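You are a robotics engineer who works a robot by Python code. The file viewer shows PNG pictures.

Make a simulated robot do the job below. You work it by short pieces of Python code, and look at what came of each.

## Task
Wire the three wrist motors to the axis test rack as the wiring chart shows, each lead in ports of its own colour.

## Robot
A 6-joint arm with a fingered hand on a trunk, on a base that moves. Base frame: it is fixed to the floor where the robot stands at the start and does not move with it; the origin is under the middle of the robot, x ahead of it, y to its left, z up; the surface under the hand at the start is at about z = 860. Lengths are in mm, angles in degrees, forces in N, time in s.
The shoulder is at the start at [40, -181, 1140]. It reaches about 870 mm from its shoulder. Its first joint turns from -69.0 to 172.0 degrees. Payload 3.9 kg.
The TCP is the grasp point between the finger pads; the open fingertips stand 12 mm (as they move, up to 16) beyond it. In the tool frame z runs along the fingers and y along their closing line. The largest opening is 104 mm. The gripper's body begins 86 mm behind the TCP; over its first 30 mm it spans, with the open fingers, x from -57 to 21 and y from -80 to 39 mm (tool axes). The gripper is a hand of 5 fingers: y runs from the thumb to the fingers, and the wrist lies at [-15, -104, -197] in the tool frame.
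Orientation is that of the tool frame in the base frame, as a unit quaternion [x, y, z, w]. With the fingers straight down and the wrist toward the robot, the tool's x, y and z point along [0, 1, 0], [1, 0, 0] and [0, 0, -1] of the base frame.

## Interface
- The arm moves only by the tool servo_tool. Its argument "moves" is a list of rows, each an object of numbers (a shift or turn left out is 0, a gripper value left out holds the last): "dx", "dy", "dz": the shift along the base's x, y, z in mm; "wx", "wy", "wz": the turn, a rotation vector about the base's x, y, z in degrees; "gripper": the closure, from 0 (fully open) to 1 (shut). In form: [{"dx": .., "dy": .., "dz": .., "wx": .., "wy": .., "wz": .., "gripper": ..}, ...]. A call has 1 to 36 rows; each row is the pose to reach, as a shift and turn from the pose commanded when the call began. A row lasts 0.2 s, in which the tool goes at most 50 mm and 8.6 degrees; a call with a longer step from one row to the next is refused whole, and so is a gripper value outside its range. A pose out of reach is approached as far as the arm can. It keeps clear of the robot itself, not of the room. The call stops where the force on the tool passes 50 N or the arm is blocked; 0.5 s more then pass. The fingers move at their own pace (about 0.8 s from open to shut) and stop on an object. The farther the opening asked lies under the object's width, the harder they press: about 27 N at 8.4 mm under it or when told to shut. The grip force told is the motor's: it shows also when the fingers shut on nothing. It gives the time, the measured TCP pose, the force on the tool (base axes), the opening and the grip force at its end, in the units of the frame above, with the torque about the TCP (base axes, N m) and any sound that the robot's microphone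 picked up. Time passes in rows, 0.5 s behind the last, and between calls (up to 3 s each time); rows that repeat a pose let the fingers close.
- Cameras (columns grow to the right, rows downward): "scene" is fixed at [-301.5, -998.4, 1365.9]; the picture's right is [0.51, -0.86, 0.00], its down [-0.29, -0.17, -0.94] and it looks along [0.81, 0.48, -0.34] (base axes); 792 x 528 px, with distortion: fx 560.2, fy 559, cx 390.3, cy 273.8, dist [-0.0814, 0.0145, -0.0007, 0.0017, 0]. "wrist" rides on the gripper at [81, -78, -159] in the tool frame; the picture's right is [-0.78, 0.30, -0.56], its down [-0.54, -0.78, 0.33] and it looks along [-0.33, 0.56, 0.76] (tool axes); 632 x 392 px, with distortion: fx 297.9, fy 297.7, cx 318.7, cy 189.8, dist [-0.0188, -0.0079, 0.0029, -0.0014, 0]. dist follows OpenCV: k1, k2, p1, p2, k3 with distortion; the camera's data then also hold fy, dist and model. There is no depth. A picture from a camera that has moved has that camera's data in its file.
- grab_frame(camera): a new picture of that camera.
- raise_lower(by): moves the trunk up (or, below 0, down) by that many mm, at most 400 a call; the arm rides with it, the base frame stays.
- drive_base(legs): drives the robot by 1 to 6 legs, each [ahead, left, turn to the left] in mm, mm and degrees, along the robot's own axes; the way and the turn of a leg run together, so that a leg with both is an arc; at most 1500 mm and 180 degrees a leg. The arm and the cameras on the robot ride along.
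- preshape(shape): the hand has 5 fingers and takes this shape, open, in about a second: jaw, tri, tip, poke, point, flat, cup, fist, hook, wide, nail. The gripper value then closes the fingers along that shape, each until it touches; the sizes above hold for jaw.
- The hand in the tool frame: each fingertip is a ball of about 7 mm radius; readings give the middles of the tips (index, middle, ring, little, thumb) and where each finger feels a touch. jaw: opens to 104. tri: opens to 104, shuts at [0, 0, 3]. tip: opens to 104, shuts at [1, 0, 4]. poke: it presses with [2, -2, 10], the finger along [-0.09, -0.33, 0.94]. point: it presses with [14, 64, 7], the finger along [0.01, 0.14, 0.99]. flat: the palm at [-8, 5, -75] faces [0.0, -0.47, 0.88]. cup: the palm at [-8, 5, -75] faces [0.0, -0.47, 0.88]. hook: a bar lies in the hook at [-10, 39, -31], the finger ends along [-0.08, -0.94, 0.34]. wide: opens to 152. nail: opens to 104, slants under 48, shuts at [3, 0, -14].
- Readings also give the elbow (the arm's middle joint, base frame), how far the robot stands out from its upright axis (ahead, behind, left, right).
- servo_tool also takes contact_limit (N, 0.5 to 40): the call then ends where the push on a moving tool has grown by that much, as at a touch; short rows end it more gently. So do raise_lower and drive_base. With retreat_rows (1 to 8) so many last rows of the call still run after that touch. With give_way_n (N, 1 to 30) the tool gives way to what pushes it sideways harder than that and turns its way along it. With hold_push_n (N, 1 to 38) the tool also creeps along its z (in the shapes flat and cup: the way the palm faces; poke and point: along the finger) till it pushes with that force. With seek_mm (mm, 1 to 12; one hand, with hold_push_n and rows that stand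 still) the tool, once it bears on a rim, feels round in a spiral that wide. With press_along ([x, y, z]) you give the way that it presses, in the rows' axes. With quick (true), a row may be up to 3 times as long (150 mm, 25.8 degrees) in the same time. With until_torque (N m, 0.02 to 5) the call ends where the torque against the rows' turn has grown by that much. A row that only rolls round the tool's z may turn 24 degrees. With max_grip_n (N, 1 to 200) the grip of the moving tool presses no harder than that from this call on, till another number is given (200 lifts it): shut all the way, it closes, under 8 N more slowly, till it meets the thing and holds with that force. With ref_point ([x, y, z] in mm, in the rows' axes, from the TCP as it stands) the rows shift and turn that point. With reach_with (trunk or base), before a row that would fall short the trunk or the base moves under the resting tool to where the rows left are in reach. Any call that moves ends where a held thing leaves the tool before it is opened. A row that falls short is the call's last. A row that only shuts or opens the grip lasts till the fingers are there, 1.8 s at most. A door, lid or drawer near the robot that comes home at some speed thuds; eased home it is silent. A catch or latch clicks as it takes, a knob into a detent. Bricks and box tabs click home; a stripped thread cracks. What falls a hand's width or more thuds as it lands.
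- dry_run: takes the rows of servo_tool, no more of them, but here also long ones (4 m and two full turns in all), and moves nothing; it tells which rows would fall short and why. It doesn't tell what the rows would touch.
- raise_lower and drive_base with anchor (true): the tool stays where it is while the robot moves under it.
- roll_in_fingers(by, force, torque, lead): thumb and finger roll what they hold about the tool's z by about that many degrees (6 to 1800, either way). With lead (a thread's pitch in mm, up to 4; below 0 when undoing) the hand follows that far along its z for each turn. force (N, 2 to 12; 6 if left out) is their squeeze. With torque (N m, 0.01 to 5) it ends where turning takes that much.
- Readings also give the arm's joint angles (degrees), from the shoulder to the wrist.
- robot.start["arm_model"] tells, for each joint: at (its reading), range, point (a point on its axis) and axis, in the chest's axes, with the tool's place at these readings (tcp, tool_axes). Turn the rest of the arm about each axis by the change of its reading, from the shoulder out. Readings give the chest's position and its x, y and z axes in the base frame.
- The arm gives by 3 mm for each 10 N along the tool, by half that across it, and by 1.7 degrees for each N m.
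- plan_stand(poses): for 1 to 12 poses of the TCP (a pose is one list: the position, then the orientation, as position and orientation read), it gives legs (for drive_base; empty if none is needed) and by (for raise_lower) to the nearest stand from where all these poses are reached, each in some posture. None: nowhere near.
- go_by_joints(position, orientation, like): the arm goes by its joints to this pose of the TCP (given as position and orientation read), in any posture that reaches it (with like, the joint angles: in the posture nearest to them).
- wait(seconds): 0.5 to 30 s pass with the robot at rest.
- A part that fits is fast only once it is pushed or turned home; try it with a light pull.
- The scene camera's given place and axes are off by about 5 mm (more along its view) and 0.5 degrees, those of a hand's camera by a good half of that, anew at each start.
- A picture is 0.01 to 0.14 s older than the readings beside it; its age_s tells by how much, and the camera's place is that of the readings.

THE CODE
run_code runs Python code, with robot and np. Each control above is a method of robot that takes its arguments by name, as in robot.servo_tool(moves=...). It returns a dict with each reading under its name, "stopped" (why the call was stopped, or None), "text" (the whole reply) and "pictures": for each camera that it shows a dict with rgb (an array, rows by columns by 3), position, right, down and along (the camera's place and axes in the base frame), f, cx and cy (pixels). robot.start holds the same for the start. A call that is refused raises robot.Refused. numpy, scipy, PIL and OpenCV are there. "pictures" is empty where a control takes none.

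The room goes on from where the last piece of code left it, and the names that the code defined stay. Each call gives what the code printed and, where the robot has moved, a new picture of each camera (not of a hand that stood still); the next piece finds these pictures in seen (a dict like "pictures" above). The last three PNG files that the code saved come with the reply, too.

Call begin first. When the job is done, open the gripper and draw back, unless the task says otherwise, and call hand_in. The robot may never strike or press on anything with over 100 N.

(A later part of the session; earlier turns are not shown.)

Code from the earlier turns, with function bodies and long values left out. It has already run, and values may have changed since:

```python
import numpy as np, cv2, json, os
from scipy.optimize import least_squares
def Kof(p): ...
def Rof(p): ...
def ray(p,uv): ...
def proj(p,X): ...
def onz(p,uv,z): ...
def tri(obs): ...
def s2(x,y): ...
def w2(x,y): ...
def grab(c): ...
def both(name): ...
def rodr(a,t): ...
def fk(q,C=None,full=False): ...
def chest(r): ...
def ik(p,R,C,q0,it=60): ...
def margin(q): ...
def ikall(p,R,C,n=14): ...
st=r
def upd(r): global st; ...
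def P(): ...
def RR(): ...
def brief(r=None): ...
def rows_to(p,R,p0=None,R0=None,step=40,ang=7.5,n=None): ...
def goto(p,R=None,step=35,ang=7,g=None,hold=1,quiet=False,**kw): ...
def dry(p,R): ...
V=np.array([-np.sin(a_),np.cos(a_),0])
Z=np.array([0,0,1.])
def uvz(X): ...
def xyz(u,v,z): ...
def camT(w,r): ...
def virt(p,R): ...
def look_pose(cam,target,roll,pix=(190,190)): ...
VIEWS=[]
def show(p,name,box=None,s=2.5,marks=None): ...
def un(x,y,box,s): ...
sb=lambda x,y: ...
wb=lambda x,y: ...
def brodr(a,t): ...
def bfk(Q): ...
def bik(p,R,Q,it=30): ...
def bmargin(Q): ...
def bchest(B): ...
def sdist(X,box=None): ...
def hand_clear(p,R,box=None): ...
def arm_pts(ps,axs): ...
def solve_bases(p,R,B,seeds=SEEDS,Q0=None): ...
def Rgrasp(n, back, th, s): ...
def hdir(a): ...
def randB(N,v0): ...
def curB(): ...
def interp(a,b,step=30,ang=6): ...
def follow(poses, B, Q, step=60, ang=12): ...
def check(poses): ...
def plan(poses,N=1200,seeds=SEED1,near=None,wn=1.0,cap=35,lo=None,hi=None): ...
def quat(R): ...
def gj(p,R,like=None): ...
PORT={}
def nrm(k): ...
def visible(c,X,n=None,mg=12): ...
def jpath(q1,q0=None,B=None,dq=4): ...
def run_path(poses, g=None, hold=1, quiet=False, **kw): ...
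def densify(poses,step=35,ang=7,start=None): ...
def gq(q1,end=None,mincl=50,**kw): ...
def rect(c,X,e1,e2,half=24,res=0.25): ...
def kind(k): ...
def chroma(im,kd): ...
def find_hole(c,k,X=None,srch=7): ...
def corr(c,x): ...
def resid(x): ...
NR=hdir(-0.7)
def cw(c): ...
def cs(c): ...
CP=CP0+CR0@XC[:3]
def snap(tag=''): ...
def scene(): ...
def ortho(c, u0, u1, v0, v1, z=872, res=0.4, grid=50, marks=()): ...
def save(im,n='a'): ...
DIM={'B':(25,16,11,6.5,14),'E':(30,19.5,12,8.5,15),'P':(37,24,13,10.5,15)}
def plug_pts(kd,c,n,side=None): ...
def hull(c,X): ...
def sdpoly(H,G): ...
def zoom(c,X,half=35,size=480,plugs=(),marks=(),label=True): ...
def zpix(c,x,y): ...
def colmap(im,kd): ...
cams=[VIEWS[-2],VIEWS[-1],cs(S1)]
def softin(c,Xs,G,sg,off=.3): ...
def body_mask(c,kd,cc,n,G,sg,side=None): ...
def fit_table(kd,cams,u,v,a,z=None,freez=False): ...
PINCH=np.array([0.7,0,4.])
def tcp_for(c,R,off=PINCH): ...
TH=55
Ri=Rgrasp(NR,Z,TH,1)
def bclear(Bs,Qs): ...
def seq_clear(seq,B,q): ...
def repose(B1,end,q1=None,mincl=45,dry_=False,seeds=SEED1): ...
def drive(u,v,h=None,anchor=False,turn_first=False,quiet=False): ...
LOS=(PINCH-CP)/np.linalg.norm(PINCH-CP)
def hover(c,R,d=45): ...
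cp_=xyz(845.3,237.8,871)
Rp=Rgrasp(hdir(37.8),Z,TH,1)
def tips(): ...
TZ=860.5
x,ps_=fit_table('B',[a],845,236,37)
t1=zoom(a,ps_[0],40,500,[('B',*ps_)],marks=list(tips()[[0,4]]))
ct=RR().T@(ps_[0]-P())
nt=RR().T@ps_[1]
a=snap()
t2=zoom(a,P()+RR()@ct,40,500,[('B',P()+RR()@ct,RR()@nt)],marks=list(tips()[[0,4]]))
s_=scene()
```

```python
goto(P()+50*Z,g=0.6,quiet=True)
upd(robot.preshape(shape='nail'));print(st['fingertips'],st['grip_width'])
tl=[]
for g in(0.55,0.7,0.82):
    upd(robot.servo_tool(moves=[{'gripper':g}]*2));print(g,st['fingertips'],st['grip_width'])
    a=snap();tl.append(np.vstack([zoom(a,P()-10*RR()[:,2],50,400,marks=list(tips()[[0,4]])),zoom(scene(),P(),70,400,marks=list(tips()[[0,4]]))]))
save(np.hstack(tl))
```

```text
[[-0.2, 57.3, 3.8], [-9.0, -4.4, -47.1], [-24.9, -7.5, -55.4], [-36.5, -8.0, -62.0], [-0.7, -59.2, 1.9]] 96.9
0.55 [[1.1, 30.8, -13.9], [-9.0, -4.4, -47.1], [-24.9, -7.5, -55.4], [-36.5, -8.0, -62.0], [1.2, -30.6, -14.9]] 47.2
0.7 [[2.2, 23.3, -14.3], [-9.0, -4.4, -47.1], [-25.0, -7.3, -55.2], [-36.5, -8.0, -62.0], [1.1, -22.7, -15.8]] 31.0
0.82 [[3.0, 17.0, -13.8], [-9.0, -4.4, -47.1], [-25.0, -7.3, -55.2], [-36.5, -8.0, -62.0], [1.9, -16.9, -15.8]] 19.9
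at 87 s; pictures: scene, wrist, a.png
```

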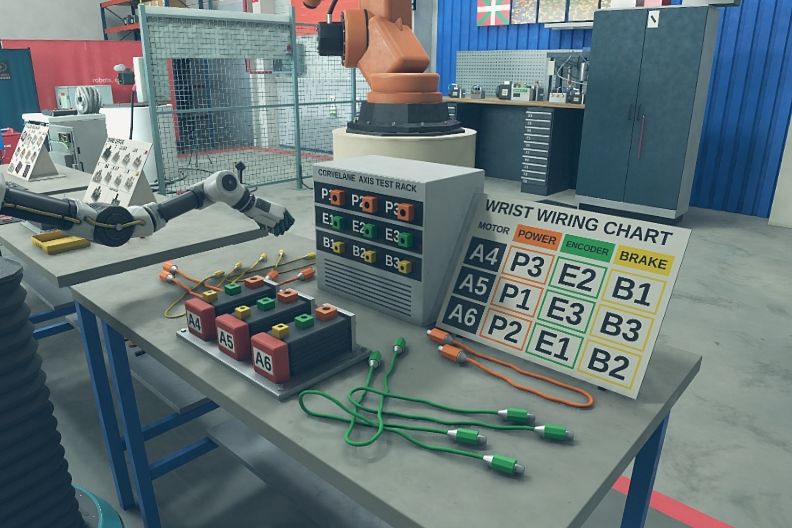

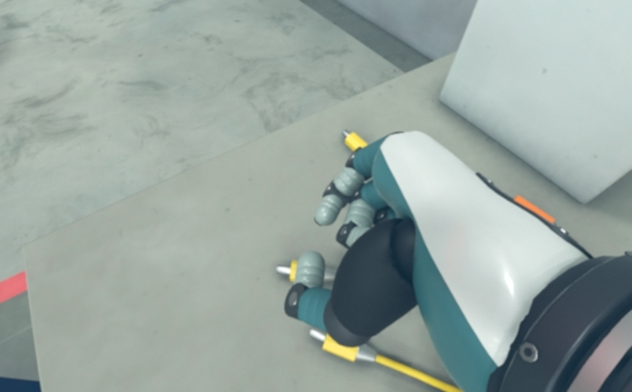

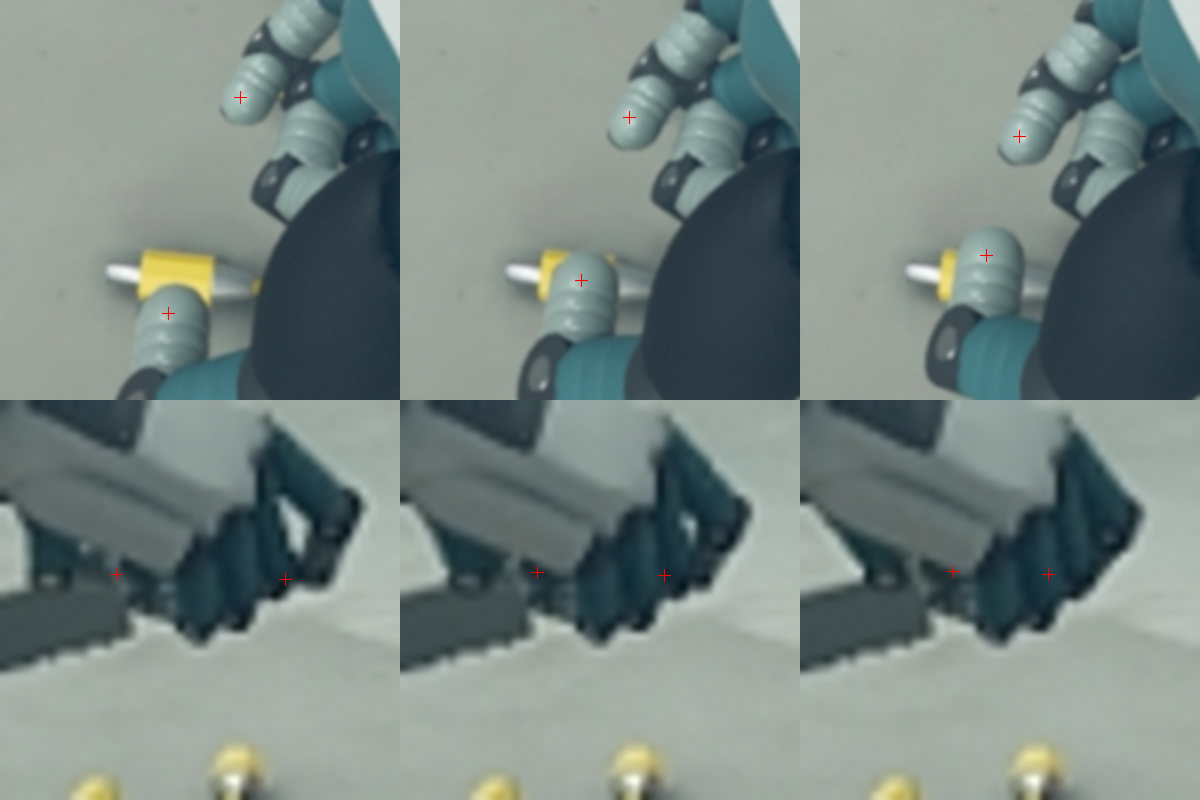

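```python
upd(robot.preshape(shape='tip'))
cp_=xyz(846,236.5,868.5);Rp=Rgrasp(hdir(48),Z,TH,1)
goto(*hover(cp_,Rp,40),g=0.6,hold=2,quiet=True)
a=snap();x,(cp_,n_)=fit_table('B',[a],846,236.5,48);print(x);t0_=zoom(a,cp_,40,400,[('B',cp_,n_)])
Rp=Rgrasp(n_,Z,TH,1);Rp=rodr(n_,np.radians(1.0))@Rp
goto(*tcp_for(cp_+20*Z,Rp),g=0.7,quiet=True)
goto(*tcp_for(cp_+5*Z,Rp),quiet=True,hold=2)
r=upd(robot.servo_tool(moves=[{'dz':-1.0*(i+1)} for i in range(10)],contact_limit=2.5));brief();print(uvz(tips()[[0,4]]))
r=upd(robot.servo_tool(moves=[{}]*5,hold_push_n=4,press_along=[0,0,-1]));brief();print(uvz(tips()[[0,4]]))
a=snap();t1=zoom(a,cp_,40,400,[('B',cp_,n_)],marks=list(tips()[[0,4]]))
r=upd(robot.servo_tool(moves=[{'gripper':1}]*3,hold_push_n=4,press_along=[0,0,-1],max_grip_n=4));brief();print(uvz(tips()[[0,4]]),st['fingertips'])
a=snap();t2=zoom(a,cp_,40,400,[('B',cp_,n_)],marks=list(tips()[[0,4]]));save(np.hstack([t0_,t1,t2]))
```

```text
[850.9 233.1  48.5 868.5]
p [878.5, 61.8, 873.5] F [-0.4, -0.1, 1.6] T [-0.04, -0.05, 0.01] w 32.3 gf 0.1 q [64.4, 6.5, 0.0, 25.5, -7.7, -38.8, 64.6] STOP:stopped in row 7: the force on the tool changed by as much as was asked; the commanded pose now lies on the row's line, as far along as the tool got
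   > touch: [[-4.4, 23.6, 11.3], -, -, -, [-5.8, -24.0, 10.9]]
   > stopped in row 7: the force on the tool changed by as much as was asked; the commanded pose now lies on the row's line, as far along as the tool got
[[867.9 218.6 870. ]
 [834.3 248.1 871.5]]
p [878.8, 61.9, 873.8] F [-0.5, -0.12, 3.32] T [-0.06, -0.08, 0.02] w 30.4 gf 0.0 q [64.6, 6.5, 0.0, 24.9, -7.9, -38.3, 64.8] 
   > touch: [[-5.2, 24.5, 10.8], -, -, -, -]
[[868.2 218.8 870.4]
 [832.8 248.5 872.1]]
p [878.5, 61.8, 873.0] F [-1.15, -0.28, 3.45] T [0.05, 0.06, 0.03] w 13.1 gf 4.1 q [64.9, 6.6, 0.0, 24.2, -7.7, -38.1, 64.6] 
   > touch: [[1.0, 5.8, 4.5], -, -, -, [-1.9, -13.7, 7.1]]
[[859.9 227.  870. ]
 [840.1 242.7 871.2]] [[1.3, 10.5, 4.3], [-7.9, -2.5, -52.7], [-25.5, -7.0, -60.4], [-37.3, -6.4, -66.5], [0.6, -14.8, 2.9]]
at 97 s; pictures: scene, wrist, a.png
```

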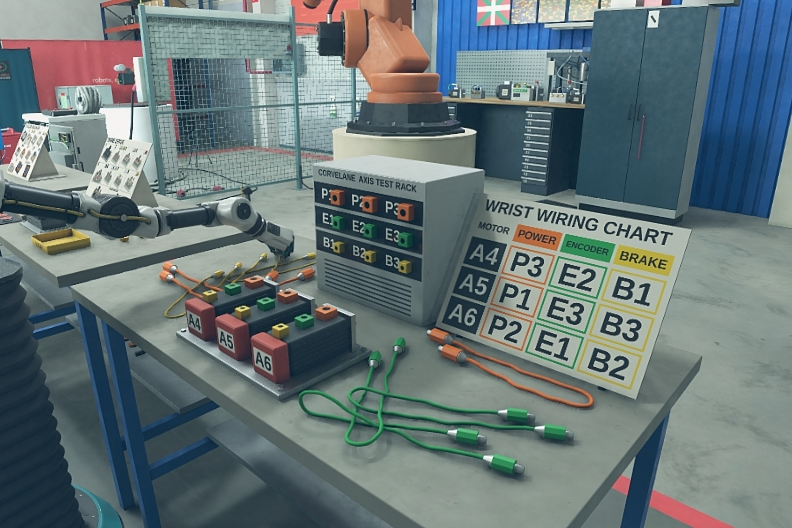

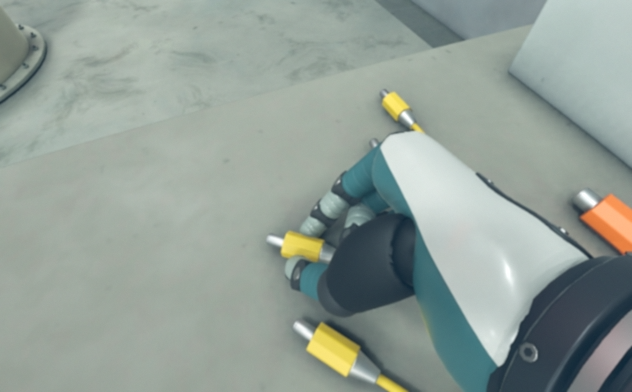

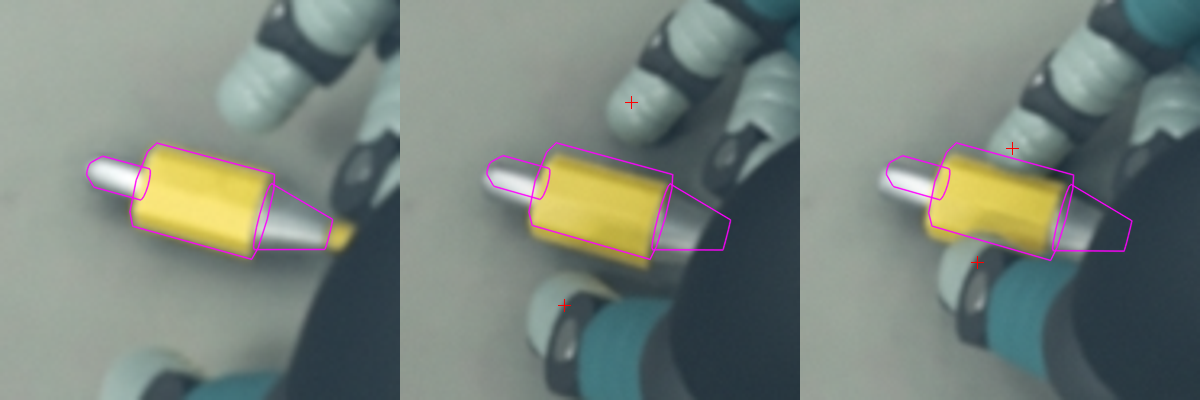

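```python
for f in(8,13):
    r=upd(robot.servo_tool(moves=[{'gripper':1}]*2,hold_push_n=4,press_along=[0,0,-1],max_grip_n=f));brief();print(st['fingertips'][0],st['fingertips'][4])
a=snap();t0_=zoom(a,P()+RR()@PINCH,40,400,[('B',P()+RR()@PINCH,n_)],marks=list(tips()[[0,4]]))
goto(P()+30*Z,step=6,hold=2);print(st['fingertips'][0],st['fingertips'][4])
a=snap();t1=zoom(a,P()+RR()@PINCH,40,400,[('B',P()+RR()@PINCH,n_)],marks=list(tips()[[0,4]]))
save(np.hstack([t0_,t1,zoom(scene(),P(),80,400,[('B',P()+RR()@PINCH,n_)])]))
```

```text
p [878.8, 61.7, 873.2] F [-1.14, -0.56, 3.78] T [-0.01, -0.01, 0.02] w 10.1 gf 7.6 q [64.9, 6.6, 0.0, 24.2, -7.8, -38.1, 64.7] 
   > touch: [[0.2, 6.8, 4.9], -, -, -, [0.3, -11.5, 3.8]]
[0.3, 10.5, 3.9] [0.6, -14.8, 2.9]
p [879.0, 61.9, 873.1] F [-0.65, -0.22, 3.55] T [-0.01, 0.01, -0.04] w 10.1 gf 12.5 q [64.9, 6.6, 0.0, 24.2, -7.8, -38.0, 64.8] 
   > touch: [[0.4, 7.7, 4.9], -, -, -, [0.2, -10.8, 2.6]]
[0.3, 10.5, 3.9] [0.6, -14.8, 2.9]
p [878.7, 62.5, 897.9] F [-0.18, -0.24, 0.06] T [-0.03, 0.02, -0.02] w 9.7 gf 5.6 q [62.9, 6.7, 0.0, 33.6, -6.5, -45.5, 63.3] 
   > touch: [[0.5, 6.0, 4.1], -, -, -, [-0.2, -8.9, 2.9]]
[1.1, 10.9, 4.1] [-0.1, -15.6, 2.5]
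at 100 s; pictures: scene, wrist, a.png
```

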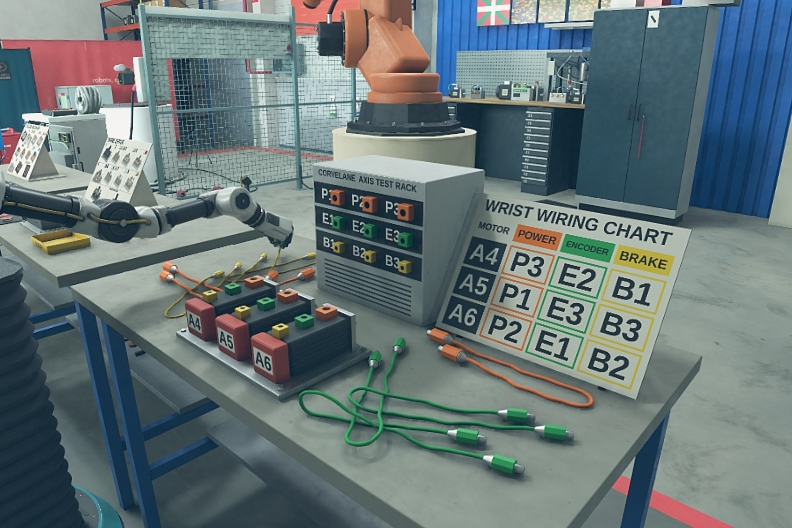

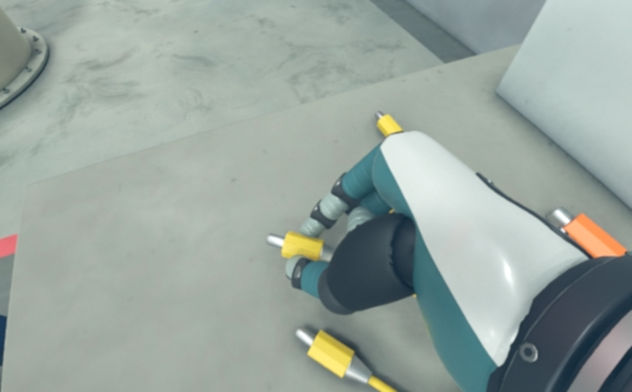

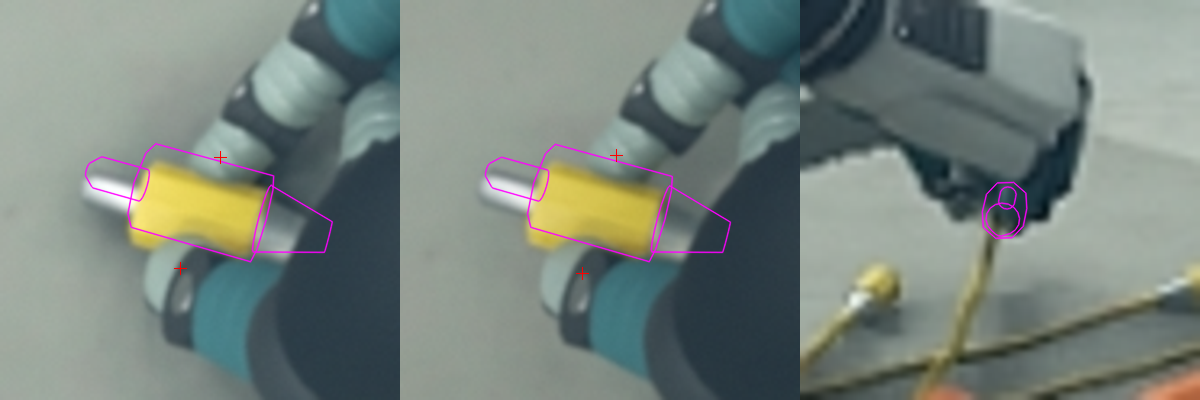

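```python
path=[tcp_for(xyz(800,195,970),Rgrasp(hdir(40),Z,TH,1)),tcp_for(xyz(680,60,1020),Rgrasp(hdir(15),Z,TH,1))]
path2=[tcp_for(xyz(640,-80,1020),Ri),tcp_for(PORT['B2']-NR*60+10*Z,Ri),tcp_for(PORT['B2']-NR*12,Ri)]
sc,hc=check(path+path2)
if sc>8:
    run_path(densify(path,18,4),hold=2);print(st['fingertips'][0],st['fingertips'][4])
    a=snap();s_=scene();n_=RR()@np.array([np.sin(np.radians(TH)),0,np.cos(np.radians(TH))])
    save(np.hstack([zoom(a,P()+RR()@PINCH,40,500,[('B',P()+RR()@PINCH,n_)]),show(s_,None,(140,180,340,305),4)]))
```

```text
path score 19.7 endq [ 61.5  42.7   0.   35.1  -5.  -57.6  85.4] hand clear [12.  4.]
p [675.2, -74.5, 1024.6] F [0.09, 0.01, 0.07] T [0.0, 0.0, -0.01] w 10.5 gf 5.7 q [38.5, 23.3, 0.0, 97.9, -11.4, -95.4, 85.5] 
   > touch: [[0.9, 6.4, 4.4], -, -, -, [0.0, -8.3, 3.2]]
[1.1, 10.9, 4.1] [-0.1, -15.6, 2.5]
at 104 s; pictures: scene, wrist, a.png
```

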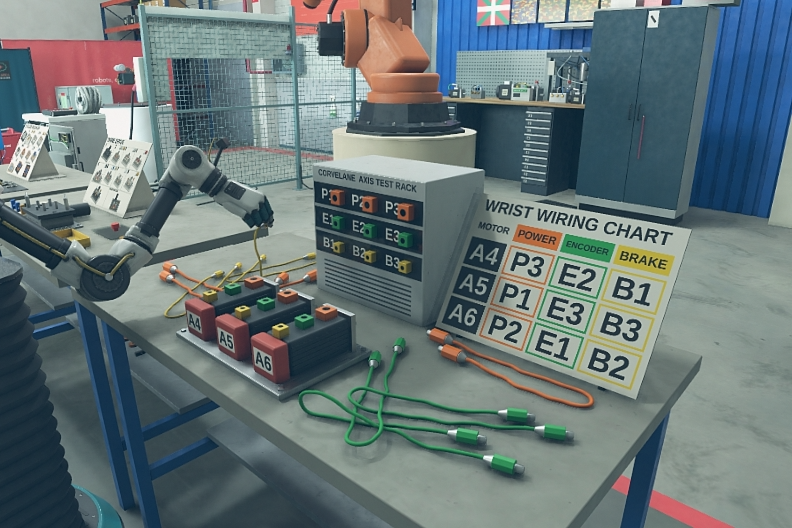

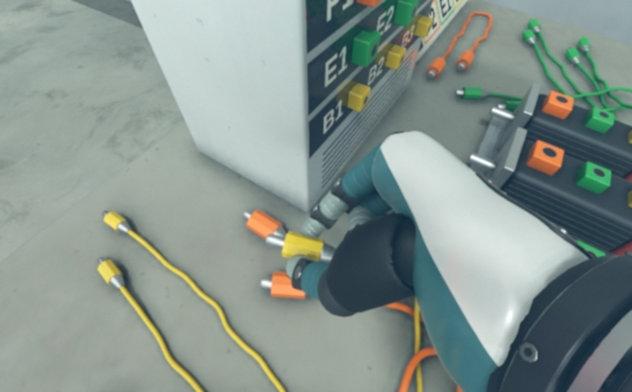

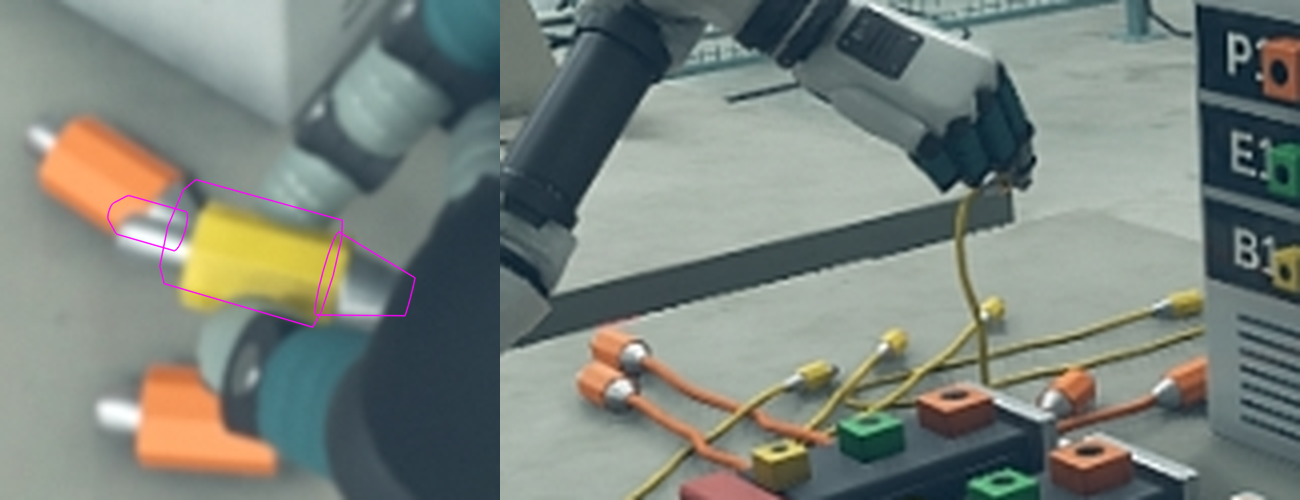

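```python
run_path(densify(path2[:1]+[tcp_for(PORT['B2']-NR*55,Ri)],18,4),hold=2)
def toolcam(a): return dict(virt(np.zeros(3),np.eye(3)),rgb=a['rgb'])
def n_tool(th,yaw=0,s=1):
    t,y=np.radians(th),np.radians(yaw);return np.array([s*np.sin(t)*np.cos(y),np.sin(y),np.cos(t)*np.cos(y)])
YT=np.array([0,1.,0])
def fit_hand(kd,a,th=55,s=1,x0=None,sth=4.):
    c=toolcam(a);ft=np.array(st['fingertips']);pm=(ft[0]+ft[4])/2
    def pose(x):
        n=n_tool(x[3],x[4],s);n0=n_tool(th,0,s);b=np.cross(n0,YT)
        return pm+x[0]*n0+x[1]*YT+x[2]*b,n
    x=np.array([0,0,0,th,0.]) if x0 is None else np.array(x0,float);W=DIM[kd][1]
    for sg,pad in((2.5,8),(1.,4),(1.,4)):
        H=hull(c,plug_pts(kd,*pose(x),YT)[0]);lo=(H.min(0)-10).astype(int);hi=(H.max(0)+10).astype(int)
        G=np.stack(np.meshgrid(np.arange(lo[0],hi[0]),np.arange(lo[1],hi[1])),-1).reshape(-1,2);G=G[sdpoly(H,G)<pad]
        m=colmap(c['rgb'],kd);m=cv2.GaussianBlur(m,(0,0),sg) if sg>1 else m;m=m[G[:,1],G[:,0]]
        occ=np.zeros(len(G),bool)
        for cc,rad in[(ft[4],10.5),(ft[4]+[0,-8,-9],12),(ft[4]+[0,-15,-20],12),(ft[4]+[0,-22,-40],12),(ft[4]+[0,-27,-60],19),(ft[0],7)]:
            occ|=np.linalg.norm(G-proj(c,cc)[0],axis=1)<rad*c['f']/((cc-CP)@c['along'])
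        G=G[~occ];m=m[~occ];xs=x.copy()
        def res(d): x=xs+d;return np.r_[body_mask(c,kd,*pose(x),G,sg,YT)-m,x[1]/2,x[2]/1.5,(x[3]-th)/sth,x[4]/10]
        x=xs+least_squares(res,np.zeros(5),x_scale=[1,1,1,3,3],loss='soft_l1',f_scale=.3).x
    return x,pose(x),c
a=snap();x,(ct,nt),c=fit_hand('B',a);print(x,ct,nt*100);s_=scene()
cW,nW=P()+RR()@ct,RR()@nt
save(np.hstack([zoom(c,ct,30,450,[('B',ct,nt,YT)]),zoom(a,(cW+PORT['B2'])/2,60,450,marks=[PORT['B2']]),zoom(s_,(cW+PORT['B2'])/2,60,450,[('B',cW,nW)],marks=[PORT['B2']])]))
```

```text
p [608.9, -358.7, 993.8] F [0.31, -0.11, -0.26] T [0.0, 0.03, -0.02] w 9.0 gf 5.6 q [40.2, 50.5, 0.0, 62.8, 7.0, -70.5, 92.9] 
   > touch: [[2.0, 5.1, 4.0], -, -, -, [1.2, -8.8, 2.9]]
[ 2.3  1.8  7.5 55.2  7.3] [-1.4 -0.6 11.2] [81.4 12.6 56.7]
at 108 s; pictures: scene, wrist, a.png
```

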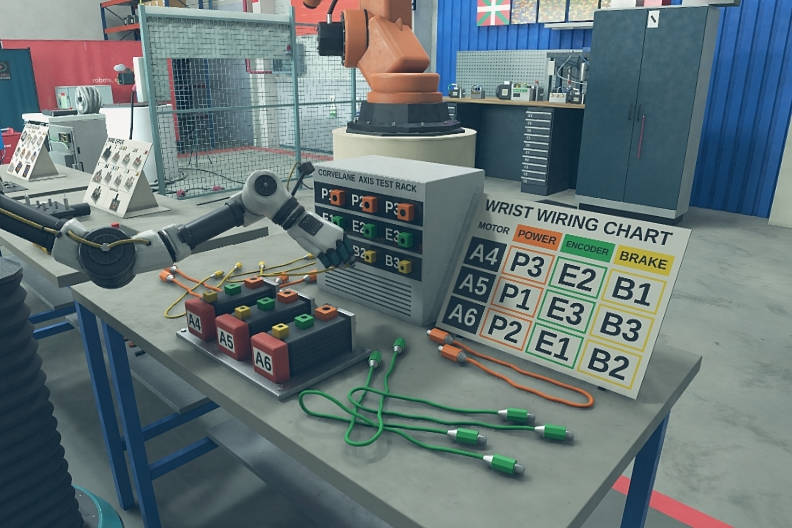

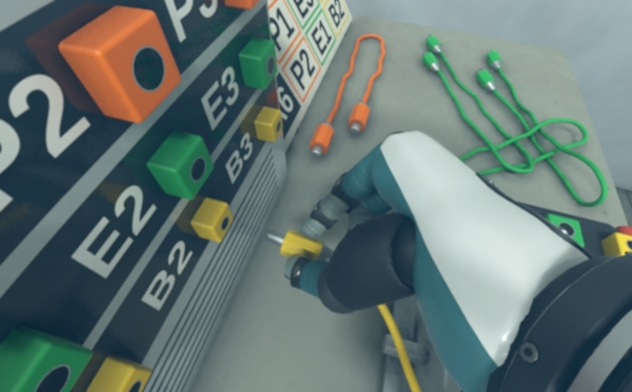

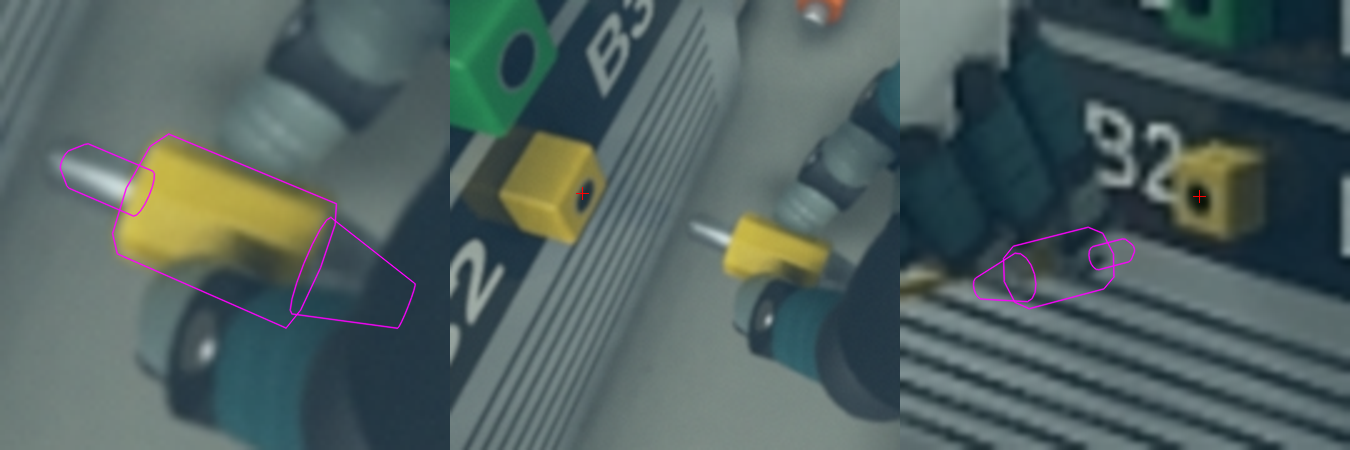

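```python
for i,v in enumerate(VIEWS[12:]):print(i+12,uvz(v['tcp']))
def fit_dims(kd,items):
    D0=DIM[kd]
    for c,u,v,a_ in items:
        DIM[kd]=D0;x,_=fit_table(kd,[c],u,v,a_)
        cc,n=xyz(x[0],x[1],TZ+D0[1]/2),hdir(x[2]);H=hull(c,plug_pts(kd,cc,n)[0]);lo=(H.min(0)-6).astype(int);hi=(H.max(0)+6).astype(int)
        G=np.stack(np.meshgrid(np.arange(lo[0],hi[0]),np.arange(lo[1],hi[1])),-1).reshape(-1,2);G=G[sdpoly(H,G)<4];m=colmap(c['rgb'],kd)[G[:,1],G[:,0]]
        def res(d):
            DIM[kd]=(D0[0]+d[3],D0[1]+d[4])+D0[2:]
            return body_mask(c,kd,xyz(x[0]+d[0],x[1]+d[1],TZ+DIM[kd][1]/2),hdir(x[2]+d[2]),G,0.9)-m
        d=least_squares(res,np.zeros(5),loss='soft_l1',f_scale=.3).x;print(kd,x[:3]+d[:3],D0[0]+d[3],D0[1]+d[4])
    DIM[kd]=D0
fit_dims('B',[(VIEWS[13],845,237,38),(VIEWS[14],845,237,38),(VIEWS[20],851,233,48),(VIEWS[21],851,233,48),(VIEWS[12],789,242,35),(VIEWS[21],789,242,35),(VIEWS[11],621,211,20)])
fit_dims('P',[(VIEWS[10],557,350,90),(VIEWS[10],516,288,90),(VIEWS[3],674,-503,90),(VIEWS[11],698,83,30)])
fit_dims('E',[(VIEWS[3],578,-696,-65),(VIEWS[3],483,-669,-66),(VIEWS[3],465,-742,-78)])
```

```text
12 [843.4 237.2 974.1]
13 [826.5 244.7 914.3]
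14 [843.1 235.1 872.3]
15 [843.4 235.6 876.8]
16 [842.7 235.2 889.7]
17 [842.8 235.6 938.2]
18 [842.8 235.7 938.2]
19 [842.8 235.7 938.2]
20 [827.8 239.6 908.4]
21 [850.  231.4 873.8]
22 [849.8 231.3 873. ]
23 [850.2 231.5 873.1]
24 [849.8 232.  897.9]
25 [ 676.8   58.1 1024.6]
26 [ 667.  -233.6  993.8]
B [846.  237.4  37.9] 24.678792713148223 16.696069491859006
B [845.7 236.4  38.2] 24.59738249310267 16.261489424160967
B [850.7 233.   48.7] 24.503741143639086 16.607651886427462
B [848.9 234.3  49. ] 24.558980407364146 16.335825032170018
B [788.8 243.3  34.2] 25.004744469714073 16.842562438007477
B [788.2 243.1  34.6] 24.62446806309557 16.205066873468905
B [620.6 210.2  18.9] 24.99822569460002 17.423830703180954
P [557.  345.2  91.3] 36.163223130933616 24.804476898124864
P [516.4 285.9  89. ] 37.03941591189006 25.155713932244097
P [ 675.4 -504.8   88.8] 36.230943126221995 23.965763673051594
P [697.2  81.4  29.5] 36.86459417710309 25.473021093321577
E [ 577.9 -696.2  -62.3] 31.495070632375228 21.8020024743118
E [ 482.5 -669.1  -66.4] 31.648192804436864 21.256195582718025
E [ 463.2 -742.   -77.3] 31.779752120685313 20.95783963763329
at 108 s; pictures: none, as the robot has not moved
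```

```python
DIM['B']=(24.5,16,12,6.5,13.5);DIM['E']=(31,20.5,12,8.5,15);DIM['P']=(36.5,24.3,13,10.5,15)
tl=[]
for i in(23,24,25,26):
    x,(ct,nt),c=fit_hand('B',VIEWS[i]);print(i,x,ct)
    tl.append(np.vstack([zoom(c,PINCH,28,400),zoom(c,PINCH,28,400,[('B',ct,nt,YT)])]))
save(np.hstack(tl));print(st['fingertips'])
```

```text
23 [ 0.8 -0.4  1.1 57.7 -1.2] [ 1.1 -2.8  5.1]
24 [ 0.7 -0.6  0.6 58.9 -1.4] [ 1.2 -3.   4.7]
25 [ 0.5 -0.6  0.6 59.1 -1.7] [ 1.2 -3.1  4.5]
26 [ 1.9  0.7  5.1 55.4  7.4] [-0.4 -1.7  9. ]
[[1.1, 10.9, 4.1], [-7.7, -1.9, -58.3], [-25.2, -4.2, -65.0], [-37.4, -6.1, -70.7], [1.0, -15.8, 3.4]]
at 108 s; pictures: a.png
```

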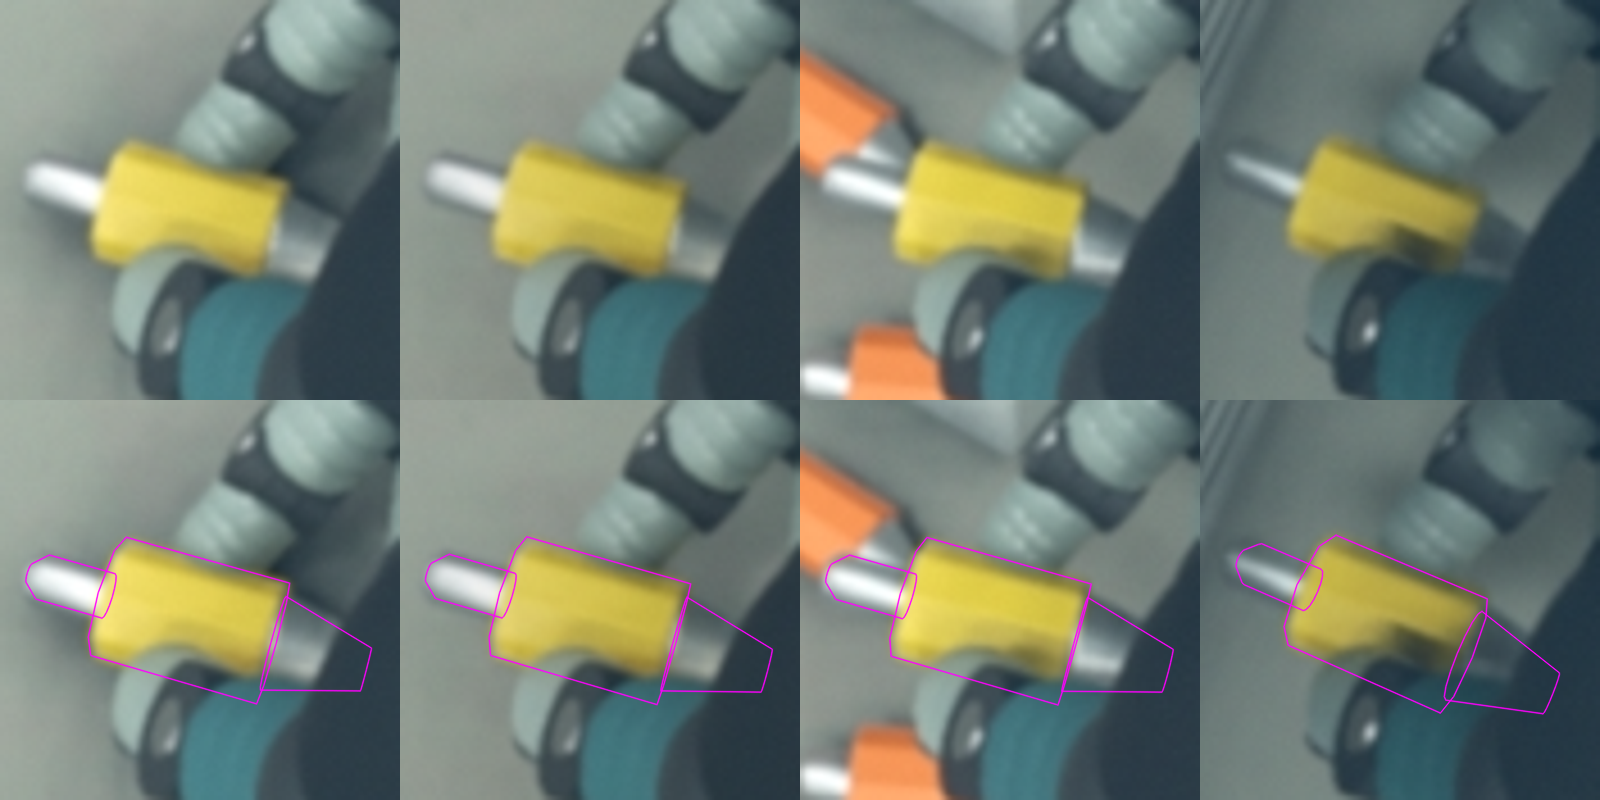

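```python
def enh(c,gam=0.55):
    return dict(c,rgb=(255*np.clip((c['rgb']/255.-0.06)/0.7,0,1)**gam).astype(np.uint8))
se=enh(s_);ce=enh(toolcam(VIEWS[26]),0.8);c0=np.array([1.6,-2.3,4.7])
tl=[np.vstack([zoom(ce,PINCH,28,450),zoom(se,P(),45,450)])]
for th,yw in((58,7),(76,-1)):
    nt=n_tool(th,yw);tl.append(np.vstack([zoom(ce,PINCH,28,450,[('B',c0,nt,YT)]),zoom(se,P(),45,450,[('B',P()+RR()@c0,RR()@nt)],marks=list(tips()[[0,4]]))]))
save(np.hstack(tl))
```

```text
at 108 s; pictures: a.png
```

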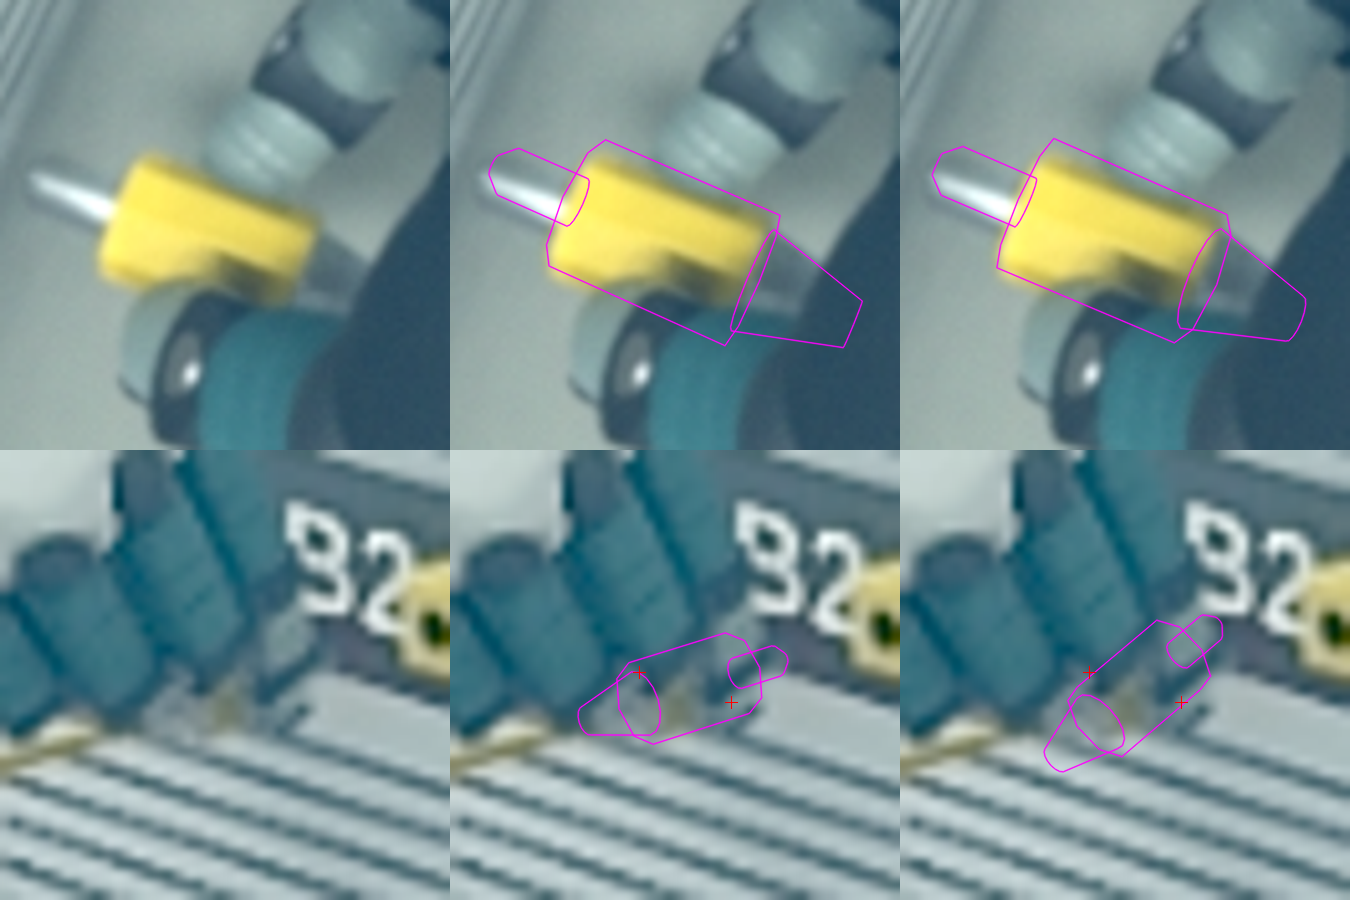

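```python
def colmap(im,kd):
    f=im.astype(np.float32);r_,g_,b_=f[...,0],f[...,1],f[...,2]
    if kd=='B': c=np.minimum(r_,g_)-b_-np.maximum(0,r_-g_-25)*2
    elif kd=='E': c=g_-(r_+b_)/2-12
    else: c=r_-g_+6
    c=cv2.GaussianBlur(np.maximum(c,0),(0,0),0.5);mx=cv2.dilate(c,cv2.getStructuringElement(cv2.MORPH_ELLIPSE,(5,5)))
    return np.clip(c/np.maximum(mx*0.92,28),0,1)
def softin(c,Xs,G,sg,off=.25): return 1/(1+np.exp(np.clip((sdpoly(hull(c,Xs),G)-off)/sg*1.7,-30,30)))
def fit_hand(kd,a,th=55,s=1,x0=None,sth=2.,sb=0.5,b0=0.7):
    c=toolcam(a);ft=np.array(st['fingertips']);pm=(ft[0]+ft[4])/2
    def pose(x):
        n=n_tool(x[3],x[4],s);n0=n_tool(th,0,s);b=np.cross(n0,YT)*s
        return pm+x[0]*n0+x[1]*YT+x[2]*b,n
    x=np.array([0,0,0,th,0.]) if x0 is None else np.array(x0,float);M=colmap(c['rgb'],kd)
    for sg,pad in((2.5,8),(.9,3),(.9,3)):
        H=hull(c,plug_pts(kd,*pose(x),YT)[0]);lo=(H.min(0)-10).astype(int);hi=(H.max(0)+10).astype(int)
        G=np.stack(np.meshgrid(np.arange(lo[0],hi[0]),np.arange(lo[1],hi[1])),-1).reshape(-1,2);G=G[np.abs(sdpoly(H,G))<pad]
        m=cv2.GaussianBlur(M,(0,0),sg) if sg>1 else M;m=m[G[:,1],G[:,0]]
        occ=np.zeros(len(G),bool)
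        for cc,rad in[(ft[4],11),(ft[4]+[0,-8,-9],13),(ft[4]+[0,-15,-20],14),(ft[4]+[0,-22,-40],14),(ft[4]+[0,-27,-60],20),(ft[0],6)]:
            occ|=np.linalg.norm(G-proj(c,cc)[0],axis=1)<rad*c['f']/((cc-CP)@c['along'])
        G=G[~occ];m=m[~occ];xs=x.copy()
        def res(d): x=xs+d;return np.r_[body_mask(c,kd,*pose(x),G,sg,YT)-m]
        def res2(d):
            x=xs+d;r_=res(d);r_=np.sign(r_)*.3*np.sqrt(2*(np.sqrt(1+(r_/.3)**2)-1))
            return np.r_[r_,x[1]/3,(x[2]-b0)/sb,(x[3]-th)/sth,x[4]/10]
        x=xs+least_squares(res2,np.zeros(5),x_scale=[1,1,1,3,3]).x
    return x,pose(x),c
for i in(24,25,26):
    x,(ct,nt),c=fit_hand('B',VIEWS[i]);print(i,x,ct)
def align(R,nt,axis):
    n=R@nt;ax=np.cross(n,axis);return rodr(ax/np.linalg.norm(ax),np.arcsin(np.linalg.norm(ax)))@R
def tip_t(kd,ct,nt): return ct+nt*(DIM[kd][0]/2+DIM[kd][2])
def axis_of(k): return -Z if k[0]=='A' else NR
def present(k,ct,nt,gap,off=np.zeros(3),R=None):
    R=align(RR() if R is None else R,nt,axis_of(k));return PORT[k]+off-gap*axis_of(k)-R@tip_t(kind(k),ct,nt),R
tg=present('B2',ct,nt,8);print(hand_clear(*tg));goto(*tg,step=8,ang=2,hold=2)
def look(k,th=55,s=1,name='a',**kw):
    a=snap();kd=kind(k);x,(ct,nt),c=fit_hand(kd,a,th,s,**kw);s_=scene()
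    cv=dict(virt(P(),RR()),rgb=a['rgb']);uv,q_,im,Y=find_hole(cv,k)
    tp=P()+RR()@tip_t(kd,ct,nt);ax=axis_of(k)
    print('fit',x,'tip-port uvz',uvz(tp-PORT[k]),'hole seen-port',uvz(Y-PORT[k]),round(float(q_)),'axis err',np.degrees(uvz(np.cross(RR()@nt,ax))))
    cW,nW=P()+RR()@ct,RR()@nt
    save(np.hstack([zoom(enh(cv,.8),(cW+PORT[k])/2,42,480,[(kd,cW,nW,RR()[:,1])],marks=[PORT[k]]),zoom(enh(s_),(cW+PORT[k])/2,50,480,[(kd,cW,nW,RR()[:,1])],marks=[PORT[k]]),cv2.resize(im,(240,240)).repeat(2,0)[::1][:480]*0+np.vstack([cv2.resize(im,(240,240)),zoom(enh(cv,.8),(cW+PORT[k])/2,42,240)])]),name)
    return ct,nt,Y
ct,nt,Y=look('B2')
```

```text
24 [ 0.4 -0.8  0.9 55.  -0.4] [ 0.9 -3.3  4.7]
25 [ 0.2 -0.9  0.9 54.9 -0.6] [ 0.7 -3.4  4.6]
26 [ 0.5 -1.5  0.9 54.7  7.2] [ 1.  -4.   4.8]
(np.float64(28.368844352529436), 4)
p [630.7, -369.5, 994.3] F [-0.12, 0.01, 0.08] T [-0.01, -0.01, 0.0] w 9.0 gf 6.1 q [47.2, 49.2, 0.0, 53.9, 9.9, -62.9, 81.5] 
   > touch: [[1.0, 6.3, 3.9], -, -, -, [1.8, -9.4, 3.2]]
fit [ 0.4 -1.7  0.9 54.6  6.4] tip-port uvz [-8.2 -1.1 -0.6] hole seen-port [-0.  -0.3  0. ] 41 axis err [-0.  -0.1 -0.8]
at 109 s; pictures: scene, wrist, a.png
```

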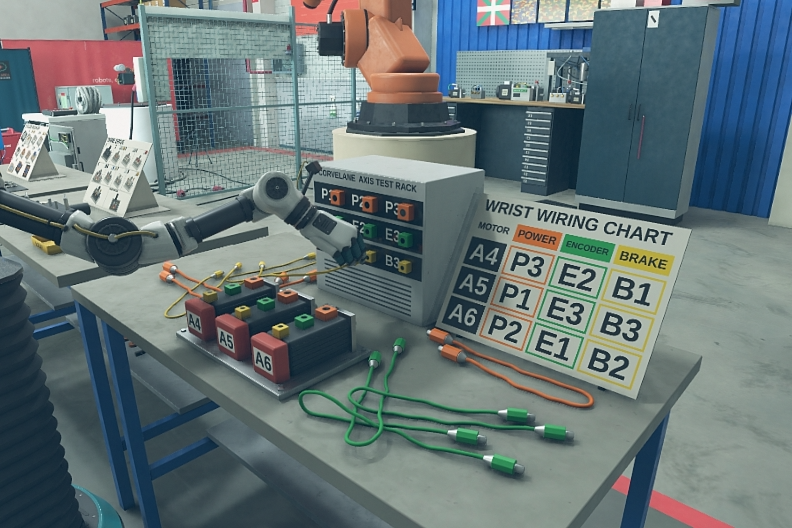

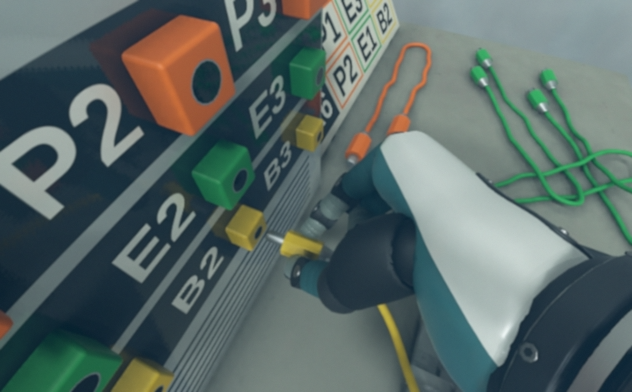

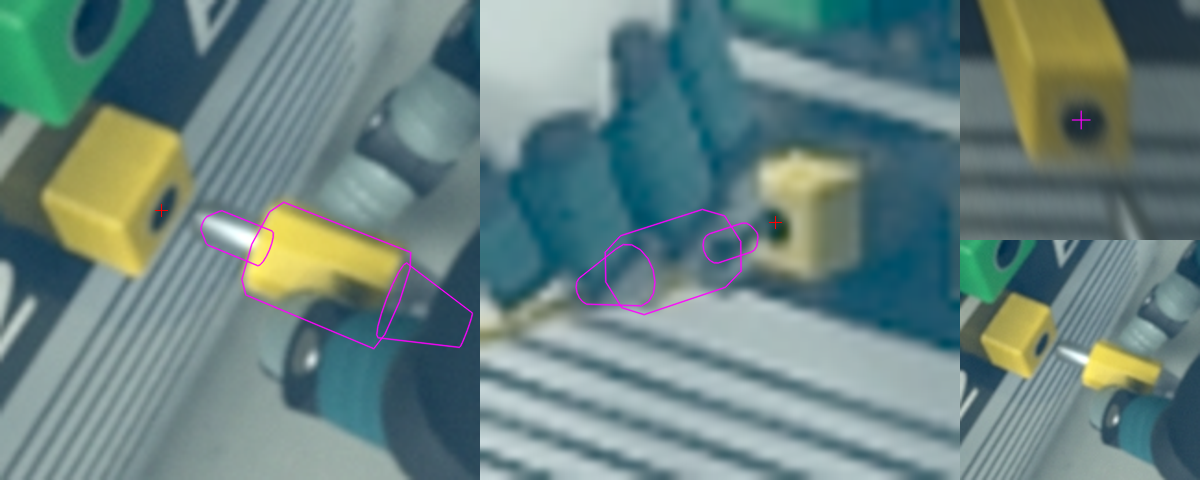

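```python
def rel(d,n=1,hold=1,**kw):
    d=np.array(d,float);rows=[dict(dx=float(d[0]*(i+1)/n),dy=float(d[1]*(i+1)/n),dz=float(d[2]*(i+1)/n)) for i in range(n)]
    rows+=[dict(rows[-1]) for _ in range(hold)]
    if 'g' in kw:
        g=kw.pop('g')
        for x in rows:x['gripper']=g
    return upd(robot.servo_tool(moves=rows,**kw))
def depth(k,ct,nt): return (P()+RR()@tip_t(kind(k),ct,nt)-PORT[k])@axis_of(k)
rel(1.2*V+0.4*Z)
rel(NR*21,21,contact_limit=4);brief();print('depth',depth('B2',ct,nt),uvz(st['force']))
ct1,nt1,Y=look('B2')
```

```text
p [641.4, -369.1, 995.0] F [-2.5, -0.1, -1.1] T [-0.02, 0.01, 0.0] w 9.2 gf 12.3 q [51.9, 47.1, 0.0, 48.6, 7.0, -61.0, 79.6] STOP:stopped in row 14: the force on the tool changed by as much as was asked; the commanded pose now lies on the row's line, as far along as the tool got
   > touch: [[0.9, 5.8, 4.5], -, -, -, [-0.4, -8.8, 3.0]]
   > stopped in row 14: the force on the tool changed by as much as was asked; the commanded pose now lies on the row's line, as far along as the tool got
depth 2.198956079066974 [-2.4 -0.6 -1.1]
fit [-1.3 -2.6  1.  54.8  0.3] tip-port uvz [-0.5  3.8 -0.3] hole seen-port [-0.   5.5  4.2] 21 axis err [ 0.   0.2 -6.8]
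at 114 s; pictures: scene, wrist, a.png
```

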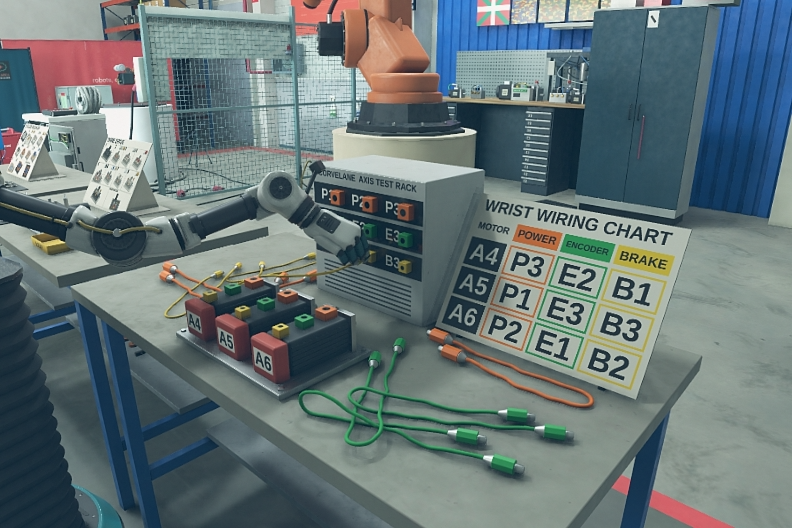

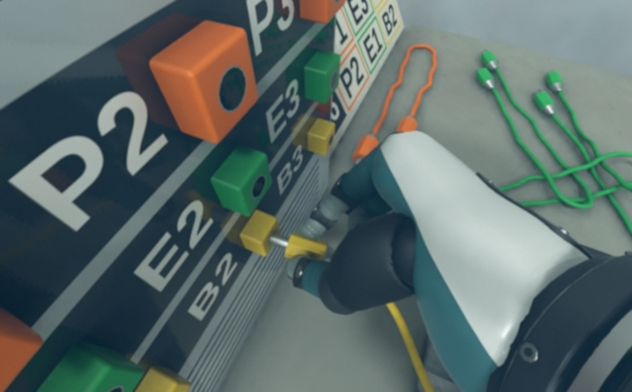

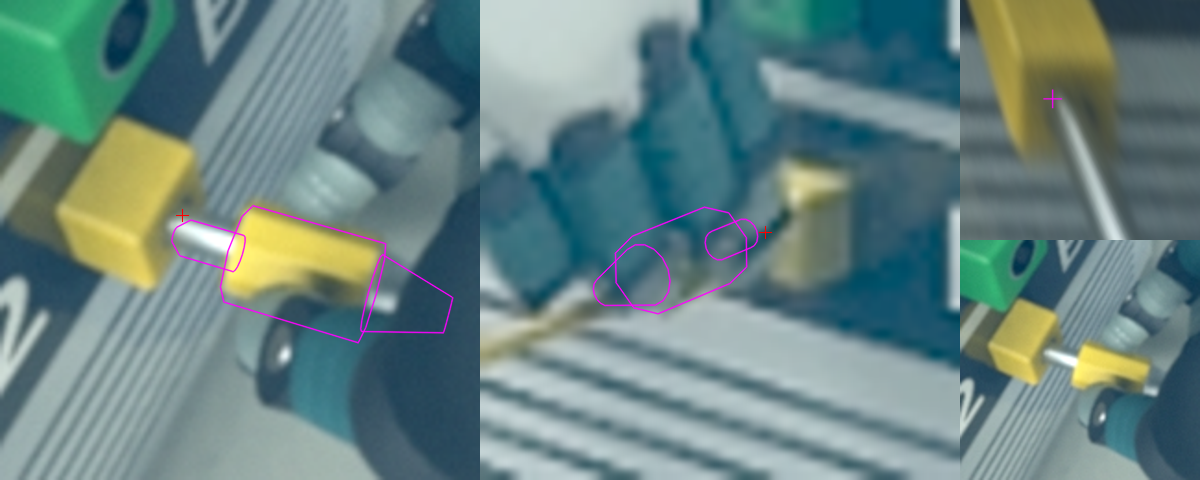

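```python
rel(-NR*6,3,hold=3);brief()
ct1,nt1,Y=look('B2',name='a')
rel([0,0,0],1,hold=3,g=1,max_grip_n=16);brief()
ct,nt,Y=look('B2',name='b')
```

```text
p [636.2, -366.6, 993.7] F [0.09, 0.25, -0.15] T [-0.02, 0.01, -0.03] w 10.2 gf 5.4 q [48.5, 48.4, 0.0, 52.7, 8.9, -62.6, 81.1] 
   > touch: [[1.0, 5.5, 3.7], -, -, -, [0.9, -8.7, 3.8]]
fit [-2.  -2.7  0.9 54.9  4.7] tip-port uvz [-5.8  3.8 -1.4] hole seen-port [0.  3.8 2.8] 37 axis err [ 0.   0.3 -2.5]
p [636.3, -366.6, 993.8] F [0.22, -0.15, -0.09] T [0.0, -0.04, 0.0] w 8.9 gf 7.3 q [48.5, 48.4, 0.0, 52.7, 8.9, -62.6, 81.1] 
   > touch: [[1.1, 5.7, 3.9], -, -, -, [0.9, -9.0, 3.1]]
fit [-1.8 -2.9  0.9 55.   3. ] tip-port uvz [-5.6  4.8 -1.3] hole seen-port [0.  3.8 2.8] 37 axis err [ 0.   0.4 -4.2]
at 120 s; pictures: scene, wrist, a.png, b.png
```

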